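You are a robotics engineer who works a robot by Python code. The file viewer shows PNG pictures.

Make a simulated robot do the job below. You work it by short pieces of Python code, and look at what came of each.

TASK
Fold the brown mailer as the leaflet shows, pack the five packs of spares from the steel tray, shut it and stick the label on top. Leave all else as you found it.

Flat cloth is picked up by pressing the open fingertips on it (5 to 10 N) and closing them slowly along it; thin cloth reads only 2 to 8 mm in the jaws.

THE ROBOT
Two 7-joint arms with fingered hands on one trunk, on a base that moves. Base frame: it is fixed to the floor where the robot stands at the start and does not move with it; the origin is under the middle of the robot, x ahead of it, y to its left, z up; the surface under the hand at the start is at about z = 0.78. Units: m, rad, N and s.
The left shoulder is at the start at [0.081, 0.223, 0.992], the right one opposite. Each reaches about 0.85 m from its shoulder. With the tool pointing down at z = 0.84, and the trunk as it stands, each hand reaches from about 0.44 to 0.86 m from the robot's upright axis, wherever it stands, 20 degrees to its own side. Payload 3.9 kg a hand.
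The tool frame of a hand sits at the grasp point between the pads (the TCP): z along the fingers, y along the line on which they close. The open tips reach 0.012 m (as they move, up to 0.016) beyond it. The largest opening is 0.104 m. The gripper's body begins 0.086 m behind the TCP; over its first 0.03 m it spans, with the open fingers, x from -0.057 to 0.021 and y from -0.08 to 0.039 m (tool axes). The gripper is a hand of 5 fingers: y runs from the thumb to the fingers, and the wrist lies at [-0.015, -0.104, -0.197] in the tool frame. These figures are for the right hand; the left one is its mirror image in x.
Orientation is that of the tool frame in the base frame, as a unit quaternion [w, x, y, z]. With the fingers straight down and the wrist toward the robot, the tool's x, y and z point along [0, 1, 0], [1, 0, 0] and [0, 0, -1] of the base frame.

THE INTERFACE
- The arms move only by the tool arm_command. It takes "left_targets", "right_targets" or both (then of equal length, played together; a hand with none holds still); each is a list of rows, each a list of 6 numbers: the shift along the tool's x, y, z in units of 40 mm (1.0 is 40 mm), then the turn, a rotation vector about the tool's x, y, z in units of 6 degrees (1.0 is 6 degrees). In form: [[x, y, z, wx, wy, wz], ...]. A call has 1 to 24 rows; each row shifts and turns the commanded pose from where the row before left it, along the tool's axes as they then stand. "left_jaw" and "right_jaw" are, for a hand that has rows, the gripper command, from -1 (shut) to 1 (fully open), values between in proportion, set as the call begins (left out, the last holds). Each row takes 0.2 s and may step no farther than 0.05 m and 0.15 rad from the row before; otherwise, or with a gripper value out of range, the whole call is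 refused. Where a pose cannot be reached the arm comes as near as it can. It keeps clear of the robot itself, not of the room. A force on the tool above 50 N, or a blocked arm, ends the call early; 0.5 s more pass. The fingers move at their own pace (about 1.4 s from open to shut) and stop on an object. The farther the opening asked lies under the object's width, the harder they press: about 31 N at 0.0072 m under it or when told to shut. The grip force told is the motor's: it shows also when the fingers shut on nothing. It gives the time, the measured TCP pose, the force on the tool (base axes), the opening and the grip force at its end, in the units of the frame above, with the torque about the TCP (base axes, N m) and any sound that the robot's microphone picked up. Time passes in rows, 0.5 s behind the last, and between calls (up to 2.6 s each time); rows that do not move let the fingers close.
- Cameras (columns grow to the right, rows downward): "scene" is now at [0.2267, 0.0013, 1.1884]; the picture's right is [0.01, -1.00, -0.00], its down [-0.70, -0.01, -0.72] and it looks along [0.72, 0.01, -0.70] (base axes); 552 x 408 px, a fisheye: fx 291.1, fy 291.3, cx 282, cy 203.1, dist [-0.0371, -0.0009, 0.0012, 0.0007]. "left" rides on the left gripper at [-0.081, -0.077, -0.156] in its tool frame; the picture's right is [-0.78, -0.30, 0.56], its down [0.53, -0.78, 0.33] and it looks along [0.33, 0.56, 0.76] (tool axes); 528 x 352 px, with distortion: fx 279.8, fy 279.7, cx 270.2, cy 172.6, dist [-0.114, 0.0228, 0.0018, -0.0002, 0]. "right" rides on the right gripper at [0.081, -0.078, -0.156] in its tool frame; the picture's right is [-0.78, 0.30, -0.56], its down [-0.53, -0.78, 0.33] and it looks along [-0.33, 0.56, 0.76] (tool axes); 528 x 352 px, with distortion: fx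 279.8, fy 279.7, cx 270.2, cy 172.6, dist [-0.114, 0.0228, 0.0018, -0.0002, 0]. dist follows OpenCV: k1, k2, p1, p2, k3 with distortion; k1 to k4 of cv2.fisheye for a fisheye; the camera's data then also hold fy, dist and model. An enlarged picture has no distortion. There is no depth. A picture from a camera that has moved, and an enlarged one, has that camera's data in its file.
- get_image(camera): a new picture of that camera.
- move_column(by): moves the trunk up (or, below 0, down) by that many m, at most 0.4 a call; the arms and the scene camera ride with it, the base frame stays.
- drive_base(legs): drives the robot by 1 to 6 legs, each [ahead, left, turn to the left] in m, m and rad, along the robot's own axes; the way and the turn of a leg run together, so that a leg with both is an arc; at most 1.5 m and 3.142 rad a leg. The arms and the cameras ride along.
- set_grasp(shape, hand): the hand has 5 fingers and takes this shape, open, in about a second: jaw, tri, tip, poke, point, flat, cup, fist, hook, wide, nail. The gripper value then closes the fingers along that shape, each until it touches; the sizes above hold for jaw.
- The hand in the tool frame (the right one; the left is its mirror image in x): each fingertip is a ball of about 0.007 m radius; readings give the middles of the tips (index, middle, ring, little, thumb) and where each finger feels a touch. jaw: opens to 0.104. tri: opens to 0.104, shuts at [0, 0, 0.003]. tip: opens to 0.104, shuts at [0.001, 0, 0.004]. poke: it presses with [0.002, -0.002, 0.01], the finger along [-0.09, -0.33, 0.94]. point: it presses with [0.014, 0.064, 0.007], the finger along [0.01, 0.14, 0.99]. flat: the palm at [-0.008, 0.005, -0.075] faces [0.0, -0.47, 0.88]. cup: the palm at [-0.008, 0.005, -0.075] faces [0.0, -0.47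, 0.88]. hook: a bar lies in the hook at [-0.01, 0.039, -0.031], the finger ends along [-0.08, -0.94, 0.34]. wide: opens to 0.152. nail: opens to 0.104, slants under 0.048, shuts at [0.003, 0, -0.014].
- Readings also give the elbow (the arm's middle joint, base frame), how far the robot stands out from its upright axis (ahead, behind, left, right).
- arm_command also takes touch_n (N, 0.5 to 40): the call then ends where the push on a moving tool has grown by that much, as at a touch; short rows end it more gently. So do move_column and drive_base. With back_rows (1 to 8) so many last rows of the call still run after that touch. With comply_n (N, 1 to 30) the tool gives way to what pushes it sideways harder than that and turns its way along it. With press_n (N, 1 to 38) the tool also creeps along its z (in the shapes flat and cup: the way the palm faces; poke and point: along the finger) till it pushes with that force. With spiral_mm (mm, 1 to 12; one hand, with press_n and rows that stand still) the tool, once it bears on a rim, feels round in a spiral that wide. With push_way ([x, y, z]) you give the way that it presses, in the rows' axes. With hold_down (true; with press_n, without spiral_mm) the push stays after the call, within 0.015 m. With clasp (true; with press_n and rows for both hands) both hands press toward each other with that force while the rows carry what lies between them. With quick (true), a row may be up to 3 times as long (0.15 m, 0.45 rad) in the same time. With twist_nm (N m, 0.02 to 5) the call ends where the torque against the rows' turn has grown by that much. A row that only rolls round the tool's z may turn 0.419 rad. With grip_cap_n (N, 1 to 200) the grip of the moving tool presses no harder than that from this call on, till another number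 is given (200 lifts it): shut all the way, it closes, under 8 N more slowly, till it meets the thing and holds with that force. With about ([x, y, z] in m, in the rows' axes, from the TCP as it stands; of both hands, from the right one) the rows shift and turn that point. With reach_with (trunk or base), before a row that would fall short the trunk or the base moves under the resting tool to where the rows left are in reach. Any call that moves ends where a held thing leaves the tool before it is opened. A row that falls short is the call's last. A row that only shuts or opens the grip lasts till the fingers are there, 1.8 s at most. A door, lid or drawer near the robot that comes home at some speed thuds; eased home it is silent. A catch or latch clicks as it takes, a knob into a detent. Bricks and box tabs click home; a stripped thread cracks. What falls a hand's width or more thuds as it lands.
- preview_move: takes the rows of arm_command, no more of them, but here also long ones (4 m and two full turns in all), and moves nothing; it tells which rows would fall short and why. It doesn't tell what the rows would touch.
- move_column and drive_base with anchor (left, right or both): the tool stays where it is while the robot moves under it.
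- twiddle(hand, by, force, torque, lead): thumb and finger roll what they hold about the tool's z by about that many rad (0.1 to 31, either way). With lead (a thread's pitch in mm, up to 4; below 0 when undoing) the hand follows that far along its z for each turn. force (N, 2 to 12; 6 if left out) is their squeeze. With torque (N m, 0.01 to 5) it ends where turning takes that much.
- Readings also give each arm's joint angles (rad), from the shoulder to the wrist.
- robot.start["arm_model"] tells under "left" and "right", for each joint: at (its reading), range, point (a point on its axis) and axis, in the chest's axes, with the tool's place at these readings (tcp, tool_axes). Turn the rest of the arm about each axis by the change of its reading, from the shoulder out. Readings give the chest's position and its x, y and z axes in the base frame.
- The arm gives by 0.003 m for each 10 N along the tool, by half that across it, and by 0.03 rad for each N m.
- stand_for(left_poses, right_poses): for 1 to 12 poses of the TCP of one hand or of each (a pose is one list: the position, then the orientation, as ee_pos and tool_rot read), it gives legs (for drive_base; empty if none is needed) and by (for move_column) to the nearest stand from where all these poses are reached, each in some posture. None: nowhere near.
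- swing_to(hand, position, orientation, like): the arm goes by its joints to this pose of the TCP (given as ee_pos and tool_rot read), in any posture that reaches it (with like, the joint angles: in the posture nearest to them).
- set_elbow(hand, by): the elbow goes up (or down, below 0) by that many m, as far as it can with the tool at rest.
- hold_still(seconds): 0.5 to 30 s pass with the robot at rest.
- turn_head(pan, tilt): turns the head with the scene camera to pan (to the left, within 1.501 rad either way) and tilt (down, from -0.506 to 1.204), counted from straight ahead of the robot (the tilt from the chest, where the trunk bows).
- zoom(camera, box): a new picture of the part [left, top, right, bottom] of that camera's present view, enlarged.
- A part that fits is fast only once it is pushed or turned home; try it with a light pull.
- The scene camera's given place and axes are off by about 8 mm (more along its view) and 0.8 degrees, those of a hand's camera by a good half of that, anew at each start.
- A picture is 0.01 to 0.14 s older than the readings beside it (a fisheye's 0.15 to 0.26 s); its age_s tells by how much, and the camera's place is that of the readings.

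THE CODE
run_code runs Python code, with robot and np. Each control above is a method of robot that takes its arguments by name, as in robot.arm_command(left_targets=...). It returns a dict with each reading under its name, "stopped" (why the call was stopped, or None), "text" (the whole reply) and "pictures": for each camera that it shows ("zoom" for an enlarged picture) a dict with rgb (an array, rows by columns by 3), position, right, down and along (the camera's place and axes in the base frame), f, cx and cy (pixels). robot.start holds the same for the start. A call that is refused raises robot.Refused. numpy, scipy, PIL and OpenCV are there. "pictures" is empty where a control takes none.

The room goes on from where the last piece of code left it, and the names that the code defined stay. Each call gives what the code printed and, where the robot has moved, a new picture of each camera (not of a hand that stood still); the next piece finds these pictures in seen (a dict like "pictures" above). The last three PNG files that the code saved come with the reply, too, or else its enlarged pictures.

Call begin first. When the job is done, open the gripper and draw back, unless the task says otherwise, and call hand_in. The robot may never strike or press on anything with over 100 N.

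Request:
begin()

```text
The code runs in /workdir/runs/start0.
time: 0.0
left_ee_pos: [0.5809, 0.2031, 0.9854]
left_tool_rot: [-0.001, 0.708, 0.706, 0.0]
left_contact_force: [-0.1, 0.2, 0.6]
left_wrist_torque: [-0.01, -0.03, 0.04]
left_opening: 0.1037
left_finger_force: 0.1
left_shape: jaw
left_fingertips: [[-0.0063, 0.058, 0.0024], [0.0107, 0.0592, 0.004], [0.0284, 0.0602, -0.0003], [0.0431, 0.0571, -0.0188], [-0.0002, -0.0595, 0.0018]]
left_joint angles: [1.637, 0.545, -0.616, 1.74, 0.89, -2.014, 0.689]
left_elbow: [0.3631, 0.3837, 0.9566]
right_ee_pos: [0.5255, -0.1804, 0.9675]
right_tool_rot: [-0.001, 0.707, 0.707, 0.0]
right_contact_force: [-0.2, -0.8, -0.2]
right_wrist_torque: [0.0, -0.03, 0.0]
right_opening: 0.1035
right_finger_force: 0.1
right_shape: jaw
right_fingertips: [[0.006, 0.058, 0.0027], [-0.0108, 0.0597, 0.0037], [-0.0281, 0.0586, 0.0005], [-0.0435, 0.0571, -0.0195], [0.0003, -0.0589, 0.0016]]
right_joint angles: [1.759, 0.719, -0.88, 1.981, -1.997, 1.913, -2.14]
right_elbow: [0.3386, -0.4244, 0.9887]
trunk travel left (down, up): [-0.125, 0.266]
robot x, y, heading: [-0.0015, 0.0011, -0.0]
stands out: [0.657, 0.439, 0.462, 0.505]
chest position: [0.0459, -0.0004, 1.0013]
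chest axes: [[0.9678, 0.0, -0.2517], [0.0, 1.0, 0.0001], [0.2517, -0.0001, 0.9678]]
head pan, tilt: [0.014, 0.518]
at 0 s; pictures: scene, right, left
```

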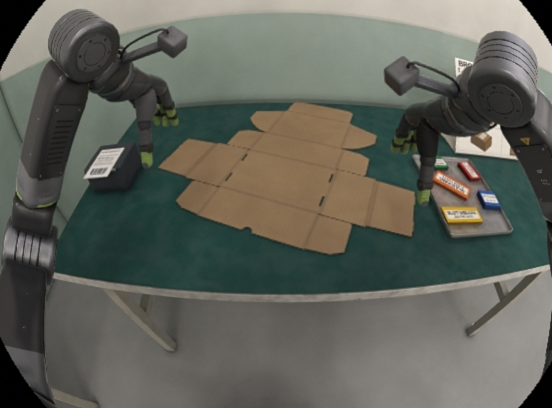

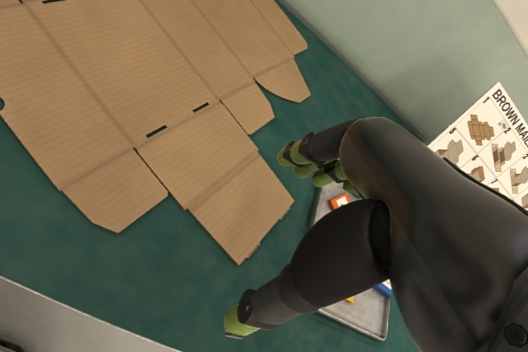

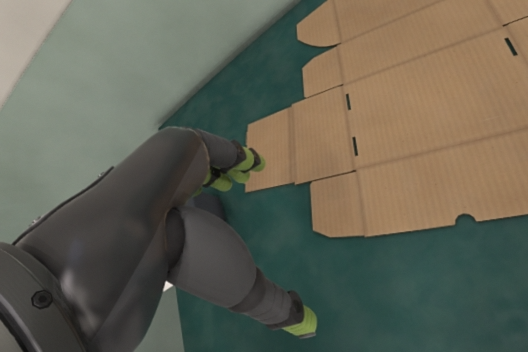

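```python
import json
print(robot.start.keys())
for k,v in robot.start.items():
    if k not in ('pictures','text'):
        print(k, v)
for c,p in robot.start['pictures'].items():
    print(c, {k:(v if k!='rgb' else v.shape) for k,v in p.items()})
r=robot.zoom(camera='scene', box=[140,80,430,270])
r=robot.zoom(camera='right', box=[400,70,528,220])
r=robot.zoom(camera='scene', box=[400,130,540,250])
```

```text
dict_keys(['stopped', 'text', 'time', 'left_ee_pos', 'left_tool_rot', 'left_contact_force', 'left_wrist_torque', 'left_opening', 'left_finger_force', 'left_shape', 'left_fingertips', 'left_joint angles', 'left_elbow', 'right_ee_pos', 'right_tool_rot', 'right_contact_force', 'right_wrist_torque', 'right_opening', 'right_finger_force', 'right_shape', 'right_fingertips', 'right_joint angles', 'right_elbow', 'trunk travel left (down, up)', 'robot x, y, heading', 'stands out', 'chest position', 'chest axes', 'head pan, tilt', 'pictures', 'arm_model'])
stopped None
time 0.0
left_ee_pos [0.5809, 0.2031, 0.9854]
left_tool_rot [-0.001, 0.708, 0.706, 0.0]
left_contact_force [-0.1, 0.2, 0.6]
left_wrist_torque [-0.01, -0.03, 0.04]
left_opening 0.1037
left_finger_force 0.1
left_shape jaw
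left_fingertips [[-0.0063, 0.058, 0.0024], [0.0107, 0.0592, 0.004], [0.0284, 0.0602, -0.0003], [0.0431, 0.0571, -0.0188], [-0.0002, -0.0595, 0.0018]]
left_joint angles [1.637, 0.545, -0.616, 1.74, 0.89, -2.014, 0.689]
left_elbow [0.3631, 0.3837, 0.9566]
right_ee_pos [0.5255, -0.1804, 0.9675]
right_tool_rot [-0.001, 0.707, 0.707, 0.0]
right_contact_force [-0.2, -0.8, -0.2]
right_wrist_torque [0.0, -0.03, 0.0]
right_opening 0.1035
right_finger_force 0.1
right_shape jaw
right_fingertips [[0.006, 0.058, 0.0027], [-0.0108, 0.0597, 0.0037], [-0.0281, 0.0586, 0.0005], [-0.0435, 0.0571, -0.0195], [0.0003, -0.0589, 0.0016]]
right_joint angles [1.759, 0.719, -0.88, 1.981, -1.997, 1.913, -2.14]
right_elbow [0.3386, -0.4244, 0.9887]
trunk travel left (down, up) [-0.125, 0.266]
robot x, y, heading [-0.0015, 0.0011, -0.0]
stands out [0.657, 0.439, 0.462, 0.505]
chest position [0.0459, -0.0004, 1.0013]
chest axes [[0.9678, 0.0, -0.2517], [0.0, 1.0, 0.0001], [0.2517, -0.0001, 0.9678]]
head pan, tilt [0.014, 0.518]
arm_model {'left': {'at': [1.63642, 0.54524, -0.61575, 1.73974, 0.88977, -2.01463, 0.68958], 'range': [[-1.15192, 2.96706], [-0.40143, 2.56563], [-2.56563, 2.56563], [0.03491, 2.51327], [-2.86234, 2.86234], [-2.00713, 2.00713], [-3.00197, 3.00197]], 'point': [[0.0369, 0.1536, 0.0001], [0.0369, 0.2231, 0.0001], [0.1207, 0.2741, 0.0058], [0.3212, 0.3831, 0.036], [0.3481, 0.3362, 0.1186], [0.3678, 0.2181, 0.2859], [0.411, 0.2181, 0.2517]], 'axis': [[0.0, -1.0, 0.0001], [-0.0686, 0.0001, 0.9976], [-0.853, -0.5186, -0.0586], [0.4619, -0.698, -0.5471], [-0.0959, 0.574, -0.8132], [-0.3942, -0.7721, -0.4985], [-0.7843, -0.0002, 0.6204]], 'slides': [False, False, False, False, False, False, False], 'tcp': [0.5188, 0.2031, 0.1214], 'tool_axes': [[-0.0007, 1.0, -0.0006], [0.9675, 0.0008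, 0.2529], [0.2529, -0.0004, -0.9675]]}, 'right': {'at': [1.75912, 0.71995, -0.8793, 1.9813, -1.99648, 1.91253, -2.1389], 'range': [[-1.15192, 2.96706], [-0.40143, 2.56563], [-2.56563, 2.56563], [0.03491, 2.51327], [-2.86234, 2.86234], [-2.00713, 2.00713], [-3.00197, 3.00197]], 'point': [[0.0369, -0.1535, 0.0001], [0.0369, -0.223, 0.0001], [0.1094, -0.2878, 0.0142], [0.2862, -0.4274, 0.0614], [0.3078, -0.358, 0.1284], [0.3183, -0.1947, 0.2529], [0.3615, -0.1947, 0.2188]], 'axis': [[0.0, -1.0, 0.0001], [0.1902, -0.0001, -0.9817], [0.7381, -0.6593, 0.143], [-0.5593, -0.4794, 0.6763], [0.0513, 0.7942, 0.6055], [-0.5225, 0.538, -0.6614], [0.7847, -0.0001, -0.6199]], 'slides': [False, False, False, False, False, False, False], 'tcp': [0.4694, -0.1797, 0.0886], 'tool_axes': [[0.0, 1.0, -0.0001], [0.9673, 0.0, 0.2536], [0.2536, -0.0001, -0.9673]]}}
scene {'position': array([0.2267, 0.0013, 1.1884]), 'right': array([ 0.0128, -0.9999, -0.0034]), 'down': array([-0.6987, -0.0065, -0.7154]), 'along': array([ 0.7153,  0.0115, -0.6987]), 'f': 291.1, 'cx': 282.0, 'cy': 203.1, 'fy': 291.3, 'dist': array([-0.0371, -0.0009,  0.0012,  0.0007]), 'model': 'fisheye', 'age_s': 0.214, 'rgb': (408, 552, 3)}
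right {'position': array([ 0.4466, -0.0989,  1.1225]), 'right': array([ 0.2989, -0.7759,  0.5555]), 'down': array([-0.7772, -0.5358, -0.3301]), 'along': array([ 0.5537, -0.3331, -0.7632]), 'f': 279.8, 'cx': 270.2, 'cy': 172.6, 'fy': 279.7, 'dist': array([-0.114 ,  0.0228,  0.0018, -0.0002,  0.    ]), 'model': 'radial', 'age_s': 0.04, 'rgb': (352, 528, 3)}
left {'position': array([0.5038, 0.1201, 1.1408]), 'right': array([-0.2964, -0.7764, -0.5563]), 'down': array([-0.7778,  0.5342, -0.3313]), 'along': array([ 0.5544,  0.3345, -0.7621]), 'f': 279.8, 'cx': 270.2, 'cy': 172.6, 'fy': 279.7, 'dist': array([-0.114 ,  0.0228,  0.0018, -0.0002,  0.    ]), 'model': 'radial', 'age_s': 0.02, 'rgb': (352, 528, 3)}
at 0 s; pictures: 002_zoom.png, 003_zoom.png, 004_zoom.png
```

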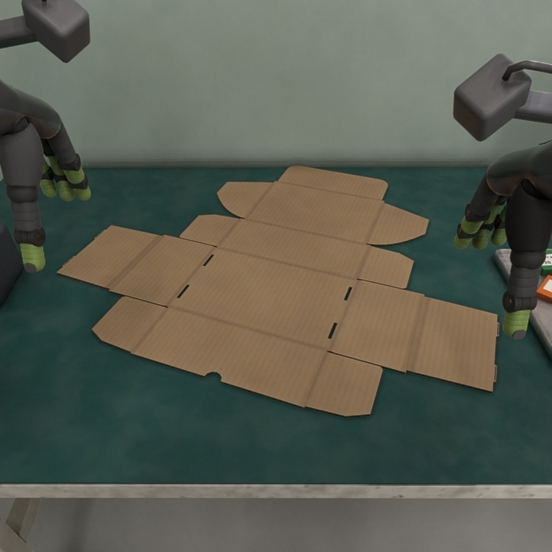

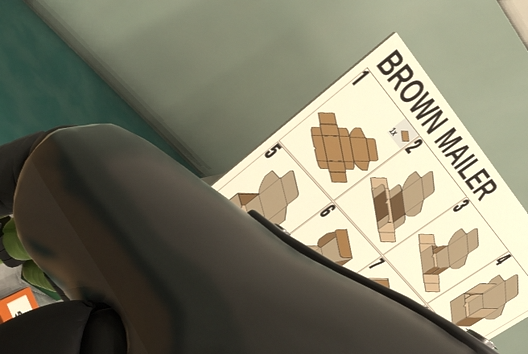

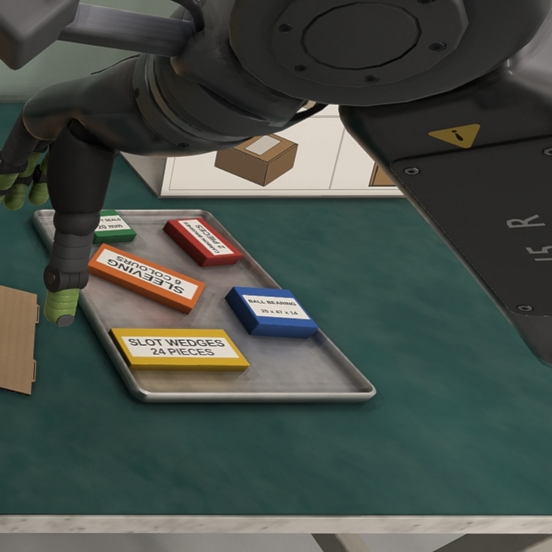

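```python
lib = r'''
import numpy as np, cv2
from scipy.spatial.transform import Rotation as Rot
from PIL import Image
np.set_printoptions(precision=4, suppress=True, linewidth=150)
S={}
def upd(r):
    for k,v in r.items():
        if k!='pictures': S[k]=v
    return r
def q2R(q): return Rot.from_quat([q[1],q[2],q[3],q[0]]).as_matrix()
def R2q(R):
    q=Rot.from_matrix(R).as_quat(); return [float(q[3]),float(q[0]),float(q[1]),float(q[2])]
def unit(v):
    v=np.array(v,float); return v/np.linalg.norm(v)
def rot(ax,deg): return Rot.from_rotvec(unit(ax)*np.radians(deg)).as_matrix()
RD=np.array([[0,1,0],[1,0,0],[0,0,-1.]]).T
def pose(h): return np.array(S[h+'_ee_pos'],float), q2R(S[h+'_tool_rot'])
def pix2ray(p,uv):
    uv=np.array(uv,float).reshape(-1,1,2)
    K=np.array([[p['f'],0,p['cx']],[0,p.get('fy',p['f']),p['cy']],[0,0,1.]])
    m=p.get('model')
    if m=='fisheye': n=cv2.fisheye.undistortPoints(uv,K,np.array(p['dist'],float).reshape(4,1))
    elif p.get('dist') is not None and m is not None: n=cv2.undistortPointsIter(uv,K,np.array(p['dist'],float),None,None,(3,50,1e-9)) if hasattr(cv2,'undistortPointsIter') else cv2.undistortPoints(uv,K,np.array(p['dist'],float))
    else: n=(uv-[p['cx'],p['cy']])/[K[0,0],K[1,1]]
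    n=n.reshape(-1,2)
    d=n[:,:1]*np.array(p['right'])+n[:,1:]*np.array(p['down'])+np.array(p['along'])
    return d/np.linalg.norm(d,axis=1,keepdims=True)
def unproj(p,uv,z):
    d=pix2ray(p,uv); o=np.array(p['position'])
    t=(z-o[2])/d[:,2]
    return (o+d*t[:,None])
def proj(p,X):
    X=np.array(X,float).reshape(-1,3)-np.array(p['position'])
    M=np.array([p['right'],p['down'],p['along']],float)
    c=X@M.T
    fx=p['f']; fy=p.get('fy',fx); m=p.get('model')
    z=np.where(c[:,2]>1e-4,c[:,2],np.nan)
    a=c[:,0]/z; b=c[:,1]/z
    if m=='fisheye':
        r=np.hypot(a,b)+1e-12; th=np.arctan(r); k=p['dist']
        td=th*(1+k[0]*th**2+k[1]*th**4+k[2]*th**6+k[3]*th**8)
        a,b=a*td/r,b*td/r
    elif m is not None and p.get('dist') is not None:
        k1,k2,p1,p2,k3=p['dist']; r2=a*a+b*b
        f=1+k1*r2+k2*r2**2+k3*r2**3
        a,b=a*f+2*p1*a*b+p2*(r2+2*a*a), b*f+p1*(r2+2*b*b)+2*p2*a*b
    return np.stack([a*fx+p['cx'],b*fy+p['cy']],1)
def tri(obs):
    A=np.zeros((3,3)); b=np.zeros(3); L=[]
    for p,uv in obs:
        d=pix2ray(p,uv)[0]; o=np.array(p['position']); M=np.eye(3)-np.outer(d,d); A+=M; b+=M@o; L.append((M,o))
    X=np.linalg.solve(A,b)
    return X,[float(np.linalg.norm(M@(X-o))) for M,o in L]
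def ortho(p,x0,x1,y0,y1,z,res=0.001):
    xs=np.arange(x1,x0,-res); ys=np.arange(y1,y0,-res)
    Y,X=np.meshgrid(ys,xs)
    P=np.stack([X.ravel(),Y.ravel(),np.full(X.size,z)],1)
    uv=np.nan_to_num(proj(p,P),nan=-100).astype(np.float32)
    return cv2.remap(np.ascontiguousarray(p['rgb']),uv[:,0].reshape(X.shape),uv[:,1].reshape(X.shape),cv2.INTER_CUBIC)
def save(im,name,s=1):
    im=np.ascontiguousarray(im)
    if s!=1: im=cv2.resize(im,None,fx=s,fy=s,interpolation=cv2.INTER_CUBIC)
    Image.fromarray(im).save(name)
def mkrows(p0,R0,way,step=0.04,ang=0.13,n=None):
    rows=[]; p,R=np.array(p0,float),np.array(R0)
    for i,(p1,R1) in enumerate(way):
        p1=np.array(p1,float)
        rv=Rot.from_matrix(R.T@R1).as_rotvec()
        k=max(1,int(np.ceil(np.linalg.norm(p1-p)/step-1e-6)),int(np.ceil(np.linalg.norm(rv)/ang-1e-6))) if n is None else n[i]
        dR=Rot.from_rotvec(rv/k).as_matrix(); dp=(p1-p)/k
        for j in range(k):
            rows.append([float(x) for x in list(R.T@dp/0.04)+list(rv/k/np.radians(6))])
            R=R@dR
        p,R=p1,R1
    return rows
def nseg(p0,R0,way,step,ang):
    ns=[];p,R=p0,R0
    for p1,R1 in way:
        rv=Rot.from_matrix(R.T@R1).as_rotvec()
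        ns.append(max(1,int(np.ceil(np.linalg.norm(np.array(p1)-p)/step-1e-6)),int(np.ceil(np.linalg.norm(rv)/ang-1e-6)))); p,R=np.array(p1,float),R1
    return ns
def brief(r,hs=('left','right')):
    s='t=%.1f'%r['time']
    for h in hs:
        s+=' | %s p%s F%s op%.4f'%(h[0].upper(),np.array(r[h+'_ee_pos']),np.array(r[h+'_contact_force']),r[h+'_opening'])
    if r.get('stopped'): s+=' STOP:'+str(r['stopped'])
    for k in r:
        if 'sound' in k or 'heard' in k: s+=' %s:%s'%(k,r[k])
    print(s)
'''
open('lib.py','w').write(lib); exec(lib)
upd(robot.start)
P0=robot.start['pictures']
print(robot.start['text'])
p,R=pose('right')
rows=mkrows(p,R,[(p+[0.0,-0.0,0.08],rot([0,0,1],-40)@R)])
r=robot.preview_move(right_targets=rows); print(r['text'])
```

```text
time: 0.0
left_ee_pos: [0.5809, 0.2031, 0.9854]
left_tool_rot: [-0.001, 0.708, 0.706, 0.0]
left_contact_force: [-0.1, 0.2, 0.6]
left_wrist_torque: [-0.01, -0.03, 0.04]
left_opening: 0.1037
left_finger_force: 0.1
left_shape: jaw
left_fingertips: [[-0.0063, 0.058, 0.0024], [0.0107, 0.0592, 0.004], [0.0284, 0.0602, -0.0003], [0.0431, 0.0571, -0.0188], [-0.0002, -0.0595, 0.0018]]
left_joint angles: [1.637, 0.545, -0.616, 1.74, 0.89, -2.014, 0.689]
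left_elbow: [0.3631, 0.3837, 0.9566]
right_ee_pos: [0.5255, -0.1804, 0.9675]
right_tool_rot: [-0.001, 0.707, 0.707, 0.0]
right_contact_force: [-0.2, -0.8, -0.2]
right_wrist_torque: [0.0, -0.03, 0.0]
right_opening: 0.1035
right_finger_force: 0.1
right_shape: jaw
right_fingertips: [[0.006, 0.058, 0.0027], [-0.0108, 0.0597, 0.0037], [-0.0281, 0.0586, 0.0005], [-0.0435, 0.0571, -0.0195], [0.0003, -0.0589, 0.0016]]
right_joint angles: [1.759, 0.719, -0.88, 1.981, -1.997, 1.913, -2.14]
right_elbow: [0.3386, -0.4244, 0.9887]
trunk travel left (down, up): [-0.125, 0.266]
robot x, y, heading: [-0.0015, 0.0011, -0.0]
stands out: [0.657, 0.439, 0.462, 0.505]
chest position: [0.0459, -0.0004, 1.0013]
chest axes: [[0.9678, 0.0, -0.2517], [0.0, 1.0, 0.0001], [0.2517, -0.0001, 0.9678]]
head pan, tilt: [0.014, 0.518]
every row is in reach
right fingertips at the last pose, as now bent (base frame): [[0.572, -0.212, 1.045], [0.562, -0.226, 1.044], [0.551, -0.239, 1.048], [0.54, -0.249, 1.067], [0.478, -0.142, 1.046]]
at 0 s; pictures: scene
```

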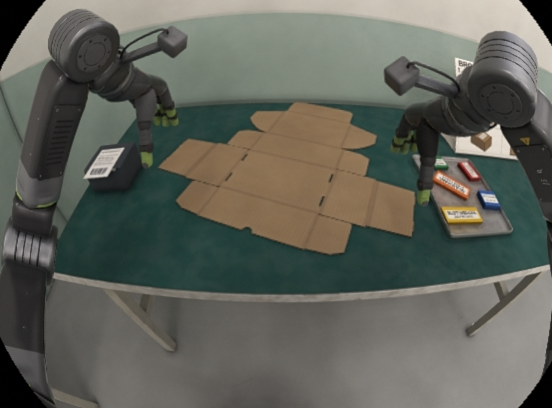

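```python
lib2=r'''
def go(left=None,right=None,step=0.04,ang=0.13,ljaw=None,rjaw=None,quiet=False,hold=0,**kw):
    ways={}
    for h,w in (('left',left),('right',right)):
        if w is None: continue
        if isinstance(w,tuple): w=[w]
        p,R=pose(h); ww=[]
        pp,RR=p,R
        for a,b in w:
            pp=pp if a is None else np.array(a,float); RR=RR if b is None else b
            ww.append((pp,RR))
        ways[h]=ww
    ns={h:nseg(*pose(h),ways[h],step,ang) for h in ways}
    if len(ways)==2 and len(ns['left'])==len(ns['right']):
        m=[max(a,b) for a,b in zip(ns['left'],ns['right'])]; ns={'left':m,'right':m}
    rows={h:mkrows(*pose(h),ways[h],n=ns[h]) for h in ways}
    N=max(len(v) for v in rows.values())+hold
    for h in rows: rows[h]+= [[0.]*6]*(N-len(rows[h]))
    for i in range(0,N,24):
        a={h+'_targets':rows[h][i:i+24] for h in rows}
        if ljaw is not None and 'left' in rows: a['left_jaw']=ljaw
        if rjaw is not None and 'right' in rows: a['right_jaw']=rjaw
        r=upd(robot.arm_command(**a,**kw))
        if r.get('stopped'): break
    if not quiet: brief(r,list(ways))
    for h in ways:
        p,R=pose(h); e=np.linalg.norm(p-ways[h][-1][0]); ea=np.degrees(Rot.from_matrix(R.T@ways[h][-1][1]).magnitude())
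        if (e>0.003 or ea>1.5) and not quiet: print('   off',h,'%.4f m %.1f deg'%(e,ea))
    extra(r)
    return r
KNOWN=('time','left_','right_','trunk travel','robot x','stands out','chest','head pan','at ')
def extra(r):
    for l in r['text'].split('\n'):
        if l.strip() and not l.startswith(KNOWN): print('   >>',l)
        elif 'touch' in l.split(':')[0]: print('   >>',l)
def prev(h,way,step=0.04,ang=0.13):
    if isinstance(way,tuple): way=[way]
    rows=mkrows(*pose(h),way,n=[1]*len(way))
    r=robot.preview_move(**{h+'_targets':rows})
    print([l for l in r['text'].split('\n') if not l.startswith(KNOWN) and 'fingertips' not in l])
def pic(c): 
    r=robot.get_image(camera=c); return r['pictures'][c]
def zoom(c,box):
    r=robot.zoom(camera=c,box=[int(b) for b in box]); return r['pictures']['zoom']
def jawv(op): return float(np.clip(op/0.104*2-1,-1,1))
def grip(h,v,n=1,**kw):
    r=upd(robot.arm_command(**{h+'_targets':[[0.]*6]*n,h+'_jaw':v},**kw)); brief(r,[h]); extra(r); return r
def shape(h,s):
    r=upd(robot.set_grasp(shape=s,hand=h)); brief(r,[h]); extra(r); return r
def tips(h):
    p,R=pose(h); return p+np.array(S[h+'_fingertips'])@R.T
'''
open('lib2.py','w').write(lib2); exec(lib2)
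p,R=pose('right')
r=go(right=(p+[0.0,-0.08,0.08],rot([0,0,1],-40)@R))
print(r['text'])
```

```text
t=2.5 | R p[ 0.5235 -0.2613  1.0488] F[0.1 0.3 0.2] op0.1035
   >> right joints allow a turn about the tool's z of: [1.222, -1.222]
time: 2.5
left_ee_pos: [0.5808, 0.2029, 0.9854]
left_tool_rot: [-0.002, 0.707, 0.707, -0.001]
left_contact_force: [0.3, 0.2, -0.3]
left_wrist_torque: [0.02, -0.02, 0.0]
left_opening: 0.1037
left_finger_force: 0.0
left_shape: jaw
left_fingertips: [[-0.0063, 0.058, 0.0024], [0.0107, 0.0592, 0.004], [0.0284, 0.0602, -0.0003], [0.0431, 0.0571, -0.0188], [-0.0002, -0.0595, 0.0018]]
left_joint angles: [1.625, 0.548, -0.62, 1.738, 0.887, -2.005, 0.689]
left_elbow: [0.3633, 0.3853, 0.9555]
right_ee_pos: [0.5235, -0.2613, 1.0488]
right_tool_rot: [0.0, 0.906, 0.424, 0.003]
right_contact_force: [0.1, 0.3, 0.2]
right_wrist_torque: [-0.03, -0.01, -0.01]
right_opening: 0.1035
right_finger_force: 0.2
right_shape: jaw
right_fingertips: [[0.006, 0.058, 0.0027], [-0.0108, 0.0597, 0.0037], [-0.0281, 0.0586, 0.0005], [-0.0435, 0.0571, -0.0195], [0.0003, -0.0589, 0.0016]]
right_joint angles: [2.349, 0.789, -1.449, 1.765, -1.787, 2.014, -1.642]
right_elbow: [0.2871, -0.4416, 1.1217]
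right joints allow a turn about the tool's z of: [1.222, -1.222]
trunk travel left (down, up): [-0.125, 0.266]
robot x, y, heading: [-0.0015, 0.0011, -0.0]
stands out: [0.657, 0.438, 0.462, 0.512]
chest position: [0.0424, -0.0002, 1.0052]
chest axes: [[0.9692, 0.0, -0.2463], [0.0, 1.0, 0.0002], [0.2463, -0.0002, 0.9692]]
head pan, tilt: [0.014, 0.518]
at 2 s; pictures: scene, right
```

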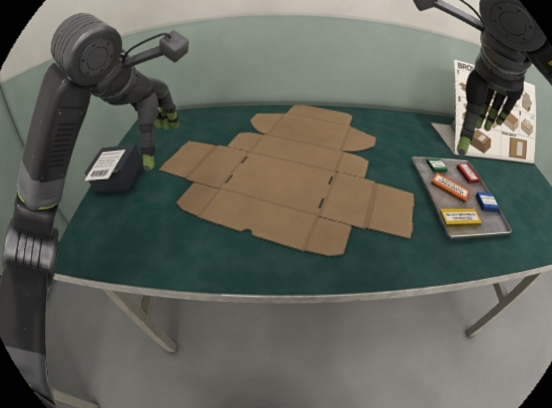

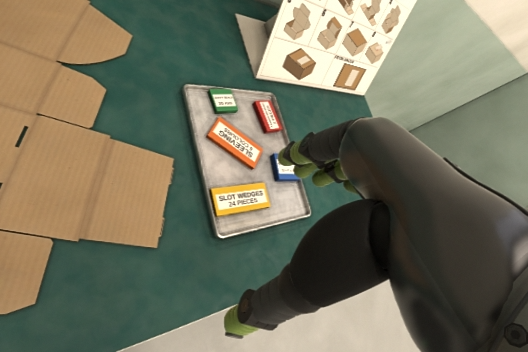

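```python
print(unproj(seen['right'],[(256,77),(365,96),(184,85),(218,238),(312,216)],0.78))
p,R=pose('right')
cam=seen['right']
R1=rot(cam['right'],22)@R
prev('right',(p+[0.06,-0.05,0.0],R1))
r=go(right=(p+[0.06,-0.05,0.0],R1))
```

```text
[[ 0.8622 -0.5282  0.78  ]
 [ 0.855  -0.9611  0.78  ]
 [ 0.8213 -0.3499  0.78  ]
 [ 0.5337 -0.3476  0.78  ]
 [ 0.5294 -0.5644  0.78  ]]
['every row is in reach']
t=3.6 | R p[ 0.584  -0.3087  1.0484] F[-0.3  0.1 -0.1] op0.1039
   >> right joints allow a turn about the tool's z of: [2.094, -0.873]
at 4 s; pictures: scene, right
```

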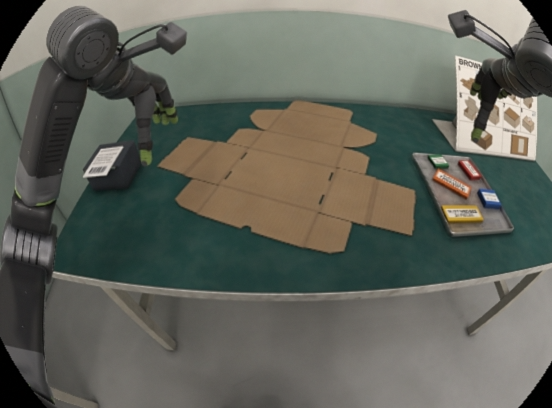

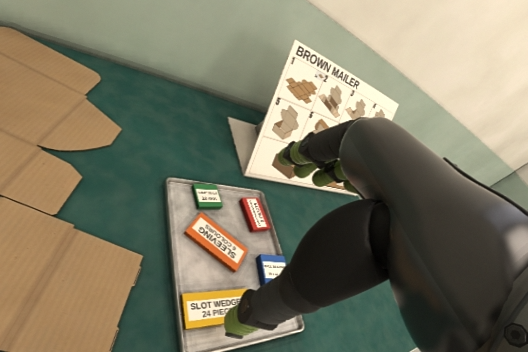

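```python
p,R=pose('right')
R1=rot([0,0,1],-28)@R
t=(p+[0.0,-0.12,0.0],R1)
prev('right',t)
r=go(right=t)
```

```text
['every row is in reach']
t=5.5 | R p[ 0.5819 -0.4286  1.0472] F[ 0.  -0.1  0.1] op0.1039
   >> right joints allow a turn about the tool's z of: [1.396, -1.047]
at 5 s; pictures: scene, right
```

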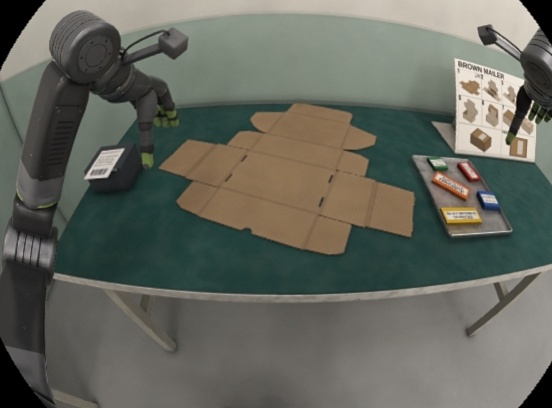

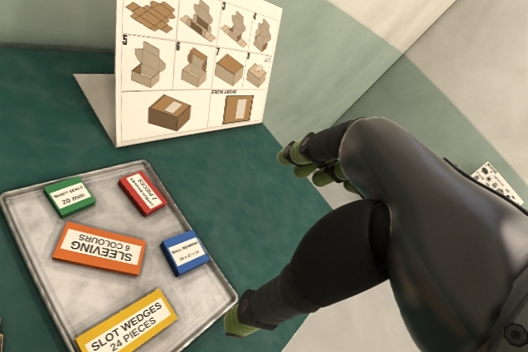

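```python
p,R=pose('right')
R1=rot(seen['right']['right'],14)@R
r=go(right=(p+[0.03,-0.02,0.0],R1))
```

```text
t=6.3 | R p[ 0.6127 -0.4507  1.0467] F[0.4 0.1 0.4] op0.1039
   >> right joints allow a turn about the tool's z of: [2.094, -0.873]
at 6 s; pictures: scene, right
```

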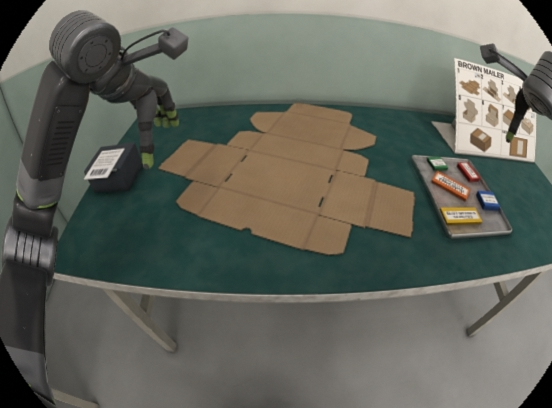

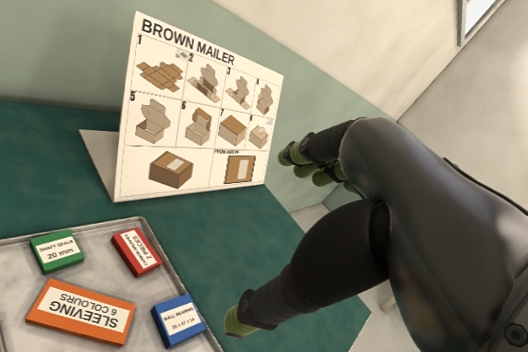

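```python
z1=zoom('right',[125,30,230,105]); z2=zoom('right',[195,55,290,155]); z3=zoom('right',[115,85,230,200])
```

```text
at 6 s; pictures: 017_zoom.png, 018_zoom.png, 019_zoom.png
```

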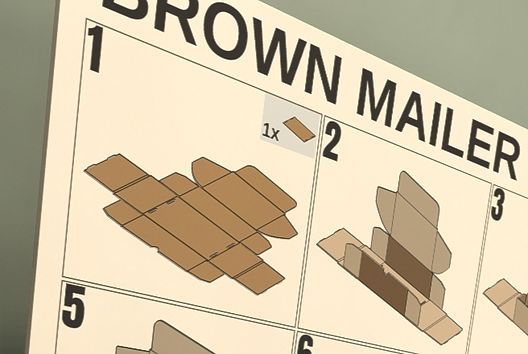

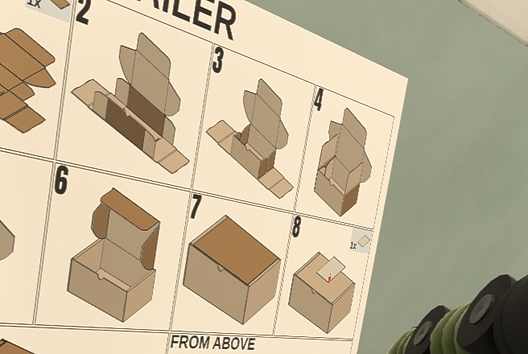

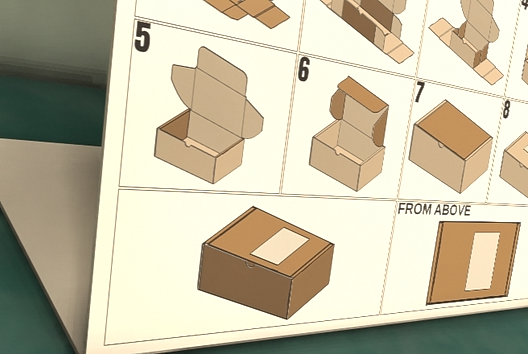

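```python
cam=pic('right')
src=np.array([(137,11),(284,75),(264,184),(115,202)],float)
rays=pix2ray(cam,src)
M=np.array([cam['right'],cam['down'],cam['along']])
c=rays@M.T; n=c[:,:2]/c[:,2:]
W,H=1500,1100
Hm=cv2.getPerspectiveTransform(np.float32([(0,0),(W,0),(W,H),(0,H)]),np.float32(n))
gx,gy=np.meshgrid(np.arange(W),np.arange(H))
nn=cv2.perspectiveTransform(np.stack([gx,gy],-1).astype(np.float32),Hm).reshape(-1,2)
X=np.array(cam['position'])+np.c_[nn,np.ones(len(nn))]@M
out=np.zeros((H,W,3),np.uint8)
for bx in [(105,0,200,70),(105,55,200,125),(105,105,200,170),(105,150,200,215),(175,20,270,90),(175,70,270,135),(175,130,270,200),(215,45,300,105),(215,95,300,155),(215,135,300,195)]:
    z=zoom('right',bx)
    uv=proj(z,X).astype(np.float32)
    h,w=z['rgb'].shape[:2]
    m=((uv[:,0]>2)&(uv[:,0]<w-3)&(uv[:,1]>2)&(uv[:,1]<h-3)).reshape(H,W)
    im=cv2.remap(np.ascontiguousarray(z['rgb']),uv[:,0].reshape(H,W),uv[:,1].reshape(H,W),cv2.INTER_CUBIC)
    out[m]=im[m]
save(out,'leaf.png')
```

```text
at 6 s; pictures: leaf.png
```

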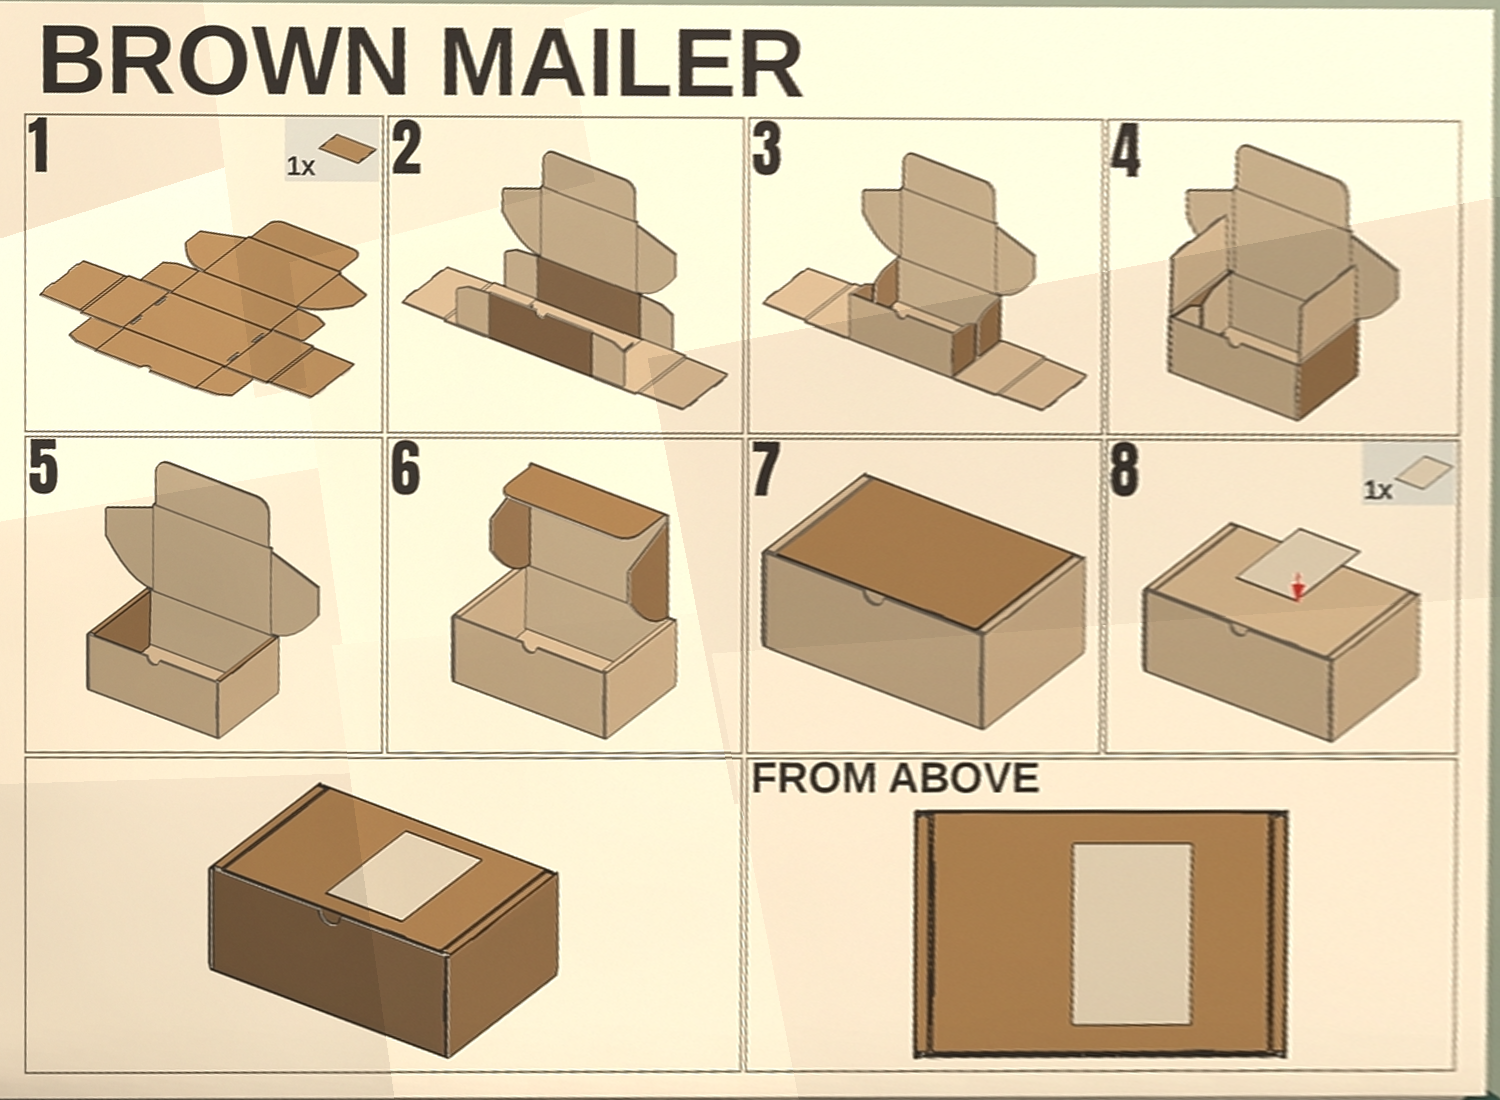

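```python
lib3=r'''
def mosaic(c,boxes,x0,x1,y0,y1,z,res=0.001):
    out=None
    for bx in boxes:
        zz=zoom(c,bx)
        im=ortho(zz,x0,x1,y0,y1,z,res)
        m=ortho({**zz,'rgb':np.full_like(zz['rgb'],255)},x0,x1,y0,y1,z,res)[...,0]>=255
        m=cv2.erode(m.astype(np.uint8),np.ones((5,5),np.uint8))>0
        if out is None: out=np.zeros_like(im)
        out[m]=im[m]
    return out
def gridded(im,x1,y1,res,sp=0.05):
    im=im.copy(); h,w=im.shape[:2]
    for x in np.arange(np.floor(x1/sp)*sp,x1-h*res,-sp):
        r=int(round((x1-x)/res)); cv2.line(im,(0,r),(10,r),(255,255,0),1); cv2.putText(im,'%.2f'%x,(12,r+4),0,0.4,(255,255,0),1)
        for y in np.arange(np.floor(y1/sp)*sp,y1-w*res,-sp):
            c=int(round((y1-y)/res)); cv2.circle(im,(c,r),1,(255,255,0),-1)
    for y in np.arange(np.floor(y1/sp)*sp,y1-w*res,-sp):
        c=int(round((y1-y)/res)); cv2.putText(im,'%.2f'%y,(c-15,12),0,0.4,(255,255,0),1)
    return im
'''
open('lib3.py','w').write(lib3); exec(lib3)
im=mosaic('scene',[(140,80,430,270),(150,120,290,260),(280,130,425,270),(225,90,385,200)],0.38,1.12,-0.42,0.48,0.783,0.00075)
save(gridded(im,1.12,0.48,0.00075),'top.png')
z=zoom('scene',[70,130,160,205]); save(z['rgb'],'lab.png',1.5)
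```

```text
at 6 s; pictures: top.png, lab.png
```

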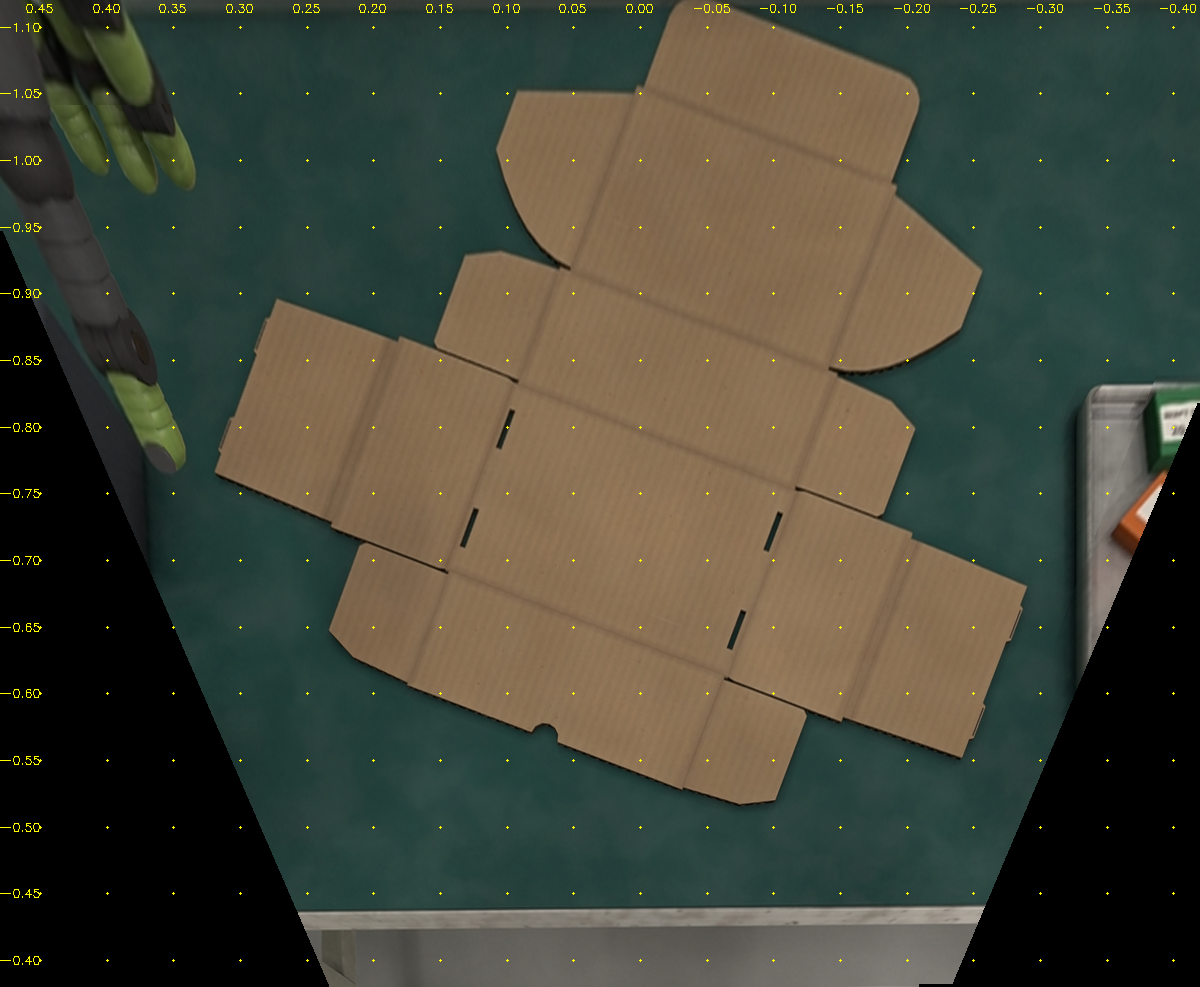

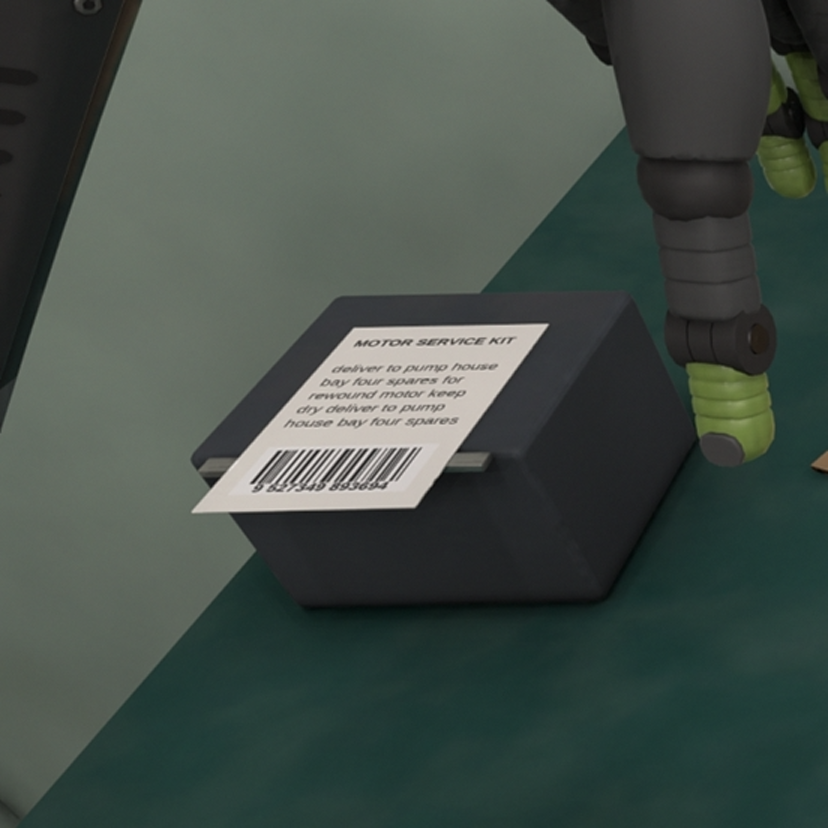

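```python
lib4=r'''
from scipy.optimize import least_squares
AM=robot.start['arm_model']
def fk(h,q,full=False):
    m=AM[h]; R=np.eye(3); t=np.zeros(3); pts=[]; axs=[]
    for i in range(7):
        a=np.array(m['axis'][i]); a=a/np.linalg.norm(a); c=np.array(m['point'][i])
        pts.append(R@c+t); axs.append(R@a)
        Ri=Rot.from_rotvec(a*(q[i]-m['at'][i])).as_matrix()
        t=R@(c-Ri@c)+t; R=R@Ri
    p=R@np.array(m['tcp'])+t; T=R@np.array(m['tool_axes']).T
    return (p,T,np.array(pts),np.array(axs)) if full else (p,T)
def chest():
    return np.array(S['chest position'],float), np.array(S['chest axes'],float).T
def ik(h,p,R,q0=None,ch=None,it=80,marg=0.03):
    c,C=ch if ch is not None else chest()
    pc=C.T@(np.array(p)-c); Rc=C.T@R
    rg=np.array(AM[h]['range']); lo=rg[:,0]+marg; hi=rg[:,1]-marg
    q=np.clip(np.array(q0 if q0 is not None else S[h+'_joint angles'],float),lo,hi)
    for k in range(it):
        pp,T,pts,axs=fk(h,q,True)
        e=np.r_[pc-pp,0.25*Rot.from_matrix(Rc@T.T).as_rotvec()]
        if np.linalg.norm(e)<2e-4: break
        J=np.vstack([np.cross(axs,pp-pts).T,0.25*axs.T])
        w=np.ones(7)
        for _ in range(3):
            Jw=J*w; dq=w*(Jw.T@np.linalg.solve(Jw@Jw.T+1e-4*np.eye(6),e))
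            bad=((q<=lo+1e-6)&(dq<0))|((q>=hi-1e-6)&(dq>0))
            if not bad.any(): break
            w[bad]=0
        s=min(1,0.4/max(1e-9,np.abs(dq).max())); q=np.clip(q+s*dq,lo,hi)
    return q,float(np.linalg.norm(e)),c+pts@C.T
'''
open('lib4.py','w').write(lib4); exec(lib4)
for h in ('left','right'):
    p,T=fk(h,S[h+'_joint angles']); c,C=chest(); print(c+C@p,S[h+'_ee_pos'], np.degrees(Rot.from_matrix((C@T).T@pose(h)[1]).magnitude()))
t=(np.array([0.60,-0.20,1.0]),rot([0,0,1],10)@rot([0,1,0],-5)@RD)
prev('right',t)
r=go(right=t)
```

```text
[0.5779 0.2035 0.9887] [0.5812, 0.202, 0.985] 0.3787651545169356
[ 0.6094 -0.4496  1.0503] [0.6127, -0.4507, 1.0467] 0.2981994350611059
['every row is in reach']
t=9.3 | R p[ 0.5978 -0.1992  1.0019] F[0.5 0.4 0. ] op0.1039
   off right 0.0030 m 0.2 deg
   >> right joints allow a turn about the tool's z of: [2.269, -0.349]
at 9 s; pictures: scene, right
```

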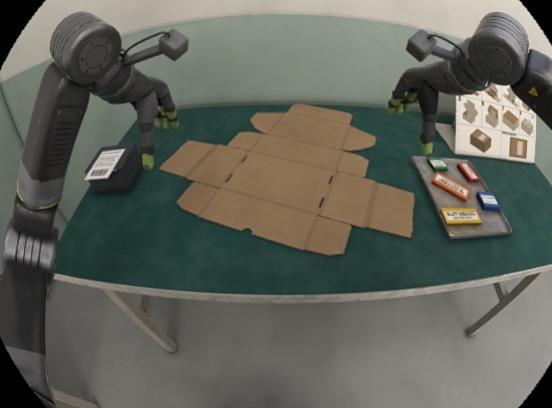

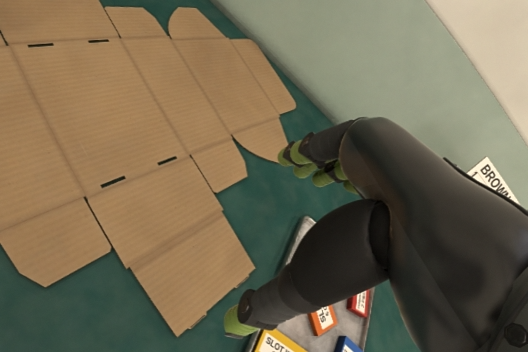

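```python
VIEWS=[]
def px2w(c,r): return np.array([1.12-r*0.00075,0.48-c*0.00075,0.783])
FE={'sLB':(505,429),'sLF':(469,528),'sRB':(773,531),'sRF':(736,630),'notch':(545,728),'cFL':(447,572),'cFR':(725,679),'cBL':(518,380),'cBR':(796,488),
'iLB':(277,299),'iLF':(215,473),'iRB':(1026,586),'iRF':(962,758),'eFL':(329,630),'eFR':(776,799),'eFRi':(806,714),'eFLi':(360,545),'dL':(517,91),'dR':(982,271),'lL':(638,90),'lR':(895,188),'eBL':(465,255),'eBR':(915,428),'hL':(568,269),'hR':(832,369)}
FW={k:px2w(*v) for k,v in FE.items()}
def grabview(c,pts=None,size=130):
    cam=pic(c); H,W=cam['rgb'].shape[:2]
    P=np.array(list(FW.values())) if pts is None else pts
    uv=proj(cam,P); d=(P-cam['position'])@cam['along']/np.linalg.norm(P-cam['position'],axis=1)
    ok=(uv[:,0]>12)&(uv[:,0]<W-12)&(uv[:,1]>12)&(uv[:,1]<H-12)&(d>0.6)
    todo=list(np.where(ok)[0]); zs=[]
    while todo:
        best=None
        for i in todo:
            for dx in (-0.3,0,0.3):
                for dy in (-0.2,0,0.2):
                    cx,cy=uv[i]+np.array([dx,dy])*size
                    cx=np.clip(cx,size/2,W-size/2); cy=np.clip(cy,size/3,H-size/3)
                    ins=[j for j in todo if abs(uv[j,0]-cx)<size/2-11 and abs(uv[j,1]-cy)<size/3-11]
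                    if best is None or len(ins)>len(best[2]): best=(cx,cy,ins)
        cx,cy,ins=best
        if not ins: break
        zs.append(zoom(c,[cx-size/2,cy-size/3,cx+size/2,cy+size/3])); todo=[j for j in todo if j not in ins]
    v=dict(c=c,cam=cam,zs=zs,S=dict(S)); VIEWS.append(v); print(c,len(zs),ok.sum()); return v
grabview('scene'); grabview('left'); grabview('right')
def Rz(d): return rot([0,0,1],d)
def Ry(d): return rot([0,1,0],d)
def Rx(d): return rot([1,0,0],d)
L=(np.array([0.60,0.16,0.92]),Rz(-15)@Ry(-8)@RD); Rr=(np.array([0.52,-0.16,0.91]),Rz(0)@Ry(-15)@RD)
prev('left',L); prev('right',Rr)
r=go(left=L,right=Rr)
grabview('left'); grabview('right')
save(np.zeros((4,4,3),np.uint8),'x.png')
```

```text
scene 6 25
left 7 14
right 8 18
['every row is in reach']
['every row is in reach']
t=11.3 | L p[0.5985 0.16   0.9223] F[-0.2 -0.1  0. ] op0.1037 | R p[ 0.5204 -0.16    0.9108] F[ 0.1 -0.3  0.7] op0.1039
   >> left joints allow a turn about the tool's z of: [2.967, -2.793]
   >> right joints allow a turn about the tool's z of: [5.236, -0.873]
left 8 17
right 7 18
at 11 s; pictures: scene, right, left
```

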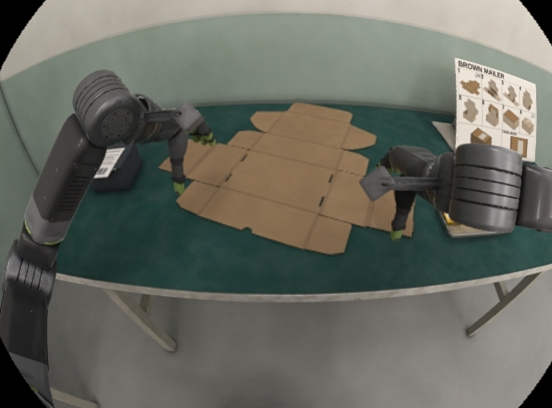

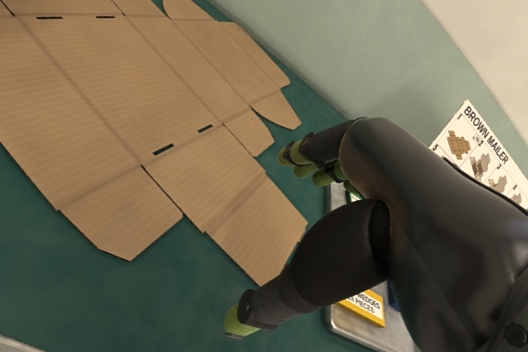

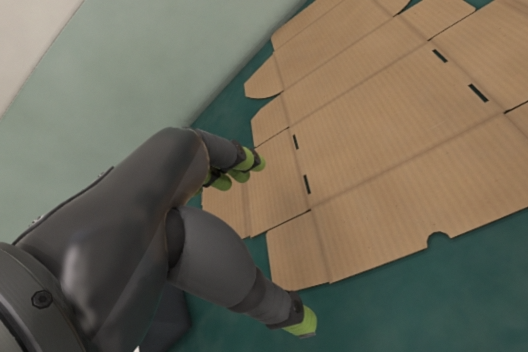

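```python
L=(np.array([0.72,0.20,0.98]),Rz(-50)@Ry(5)@RD); Rr=(np.array([0.68,-0.20,0.98]),Rz(45)@Ry(5)@RD)
prev('left',L); prev('right',Rr)
r=go(left=L,right=Rr)
grabview('left'); grabview('right')
L=(np.array([0.62,0.22,0.875]),Rz(-15)@Ry(-50)@RD); Rr=(np.array([0.60,-0.22,0.875]),Rz(5)@Ry(-50)@RD)
prev('left',L); prev('right',Rr)
r=go(left=L,right=Rr)
grabview('left'); grabview('right')
save(np.zeros((4,4,3),np.uint8),'x.png')
```

```text
['every row is in reach']
['right hand would fall short: row 1 (row 1: joint 7 at its end (1 is at the shoulder); short by 0.047 m and 0.227 rad; another posture of the arm reaches the last pose; with reach_with the robot looks for a place from which the rows are in reach)']
t=13.8 | L p[0.7029 0.1942 0.972 ] F[0.4 0.4 0.5] op0.1037 | R p[ 0.6383 -0.1895  0.9614] F[-0.3  0.  -0.3] op0.1039
   off left 0.0197 m 5.5 deg
   off right 0.0469 m 12.7 deg
   >> right hand out of reach, approached as far as the arm can: row 6 (row 6: joint 7 at its end (1 is at the shoulder); short by 0.021 m and 0.105 rad)
   >> left joints allow a turn about the tool's z of: [0.349, -2.094]
   >> right joints allow a turn about the tool's z of: [2.443, 0.0]
left 10 20
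right 10 21
['every row is in reach']
['right hand would fall short: row 1 (row 1: joint 5 at its end (1 is at the shoulder); short by 0.017 m and 0.175 rad; another posture of the arm reaches the last pose; with reach_with the robot looks for a place from which the rows are in reach)']
t=16.6 | L p[0.6292 0.218  0.8856] F[-0.5 -0.4 -0.3] op0.1037 | R p[ 0.6081 -0.2132  0.8933] F[ 0.5 -0.3  0. ] op0.1039
   off left 0.0142 m 7.1 deg
   off right 0.0211 m 11.9 deg
   >> right hand out of reach, approached as far as the arm can: row 8 (row 8: joint 5 at its end (1 is at the shoulder); short by 0.01 m and 0.105 rad)
   >> left joints allow a turn about the tool's z of: [3.665, -2.269]
   >> right joints allow a turn about the tool's z of: [0.0, -0.698]
left 5 15
right 7 16
at 17 s; pictures: scene, right, left
```

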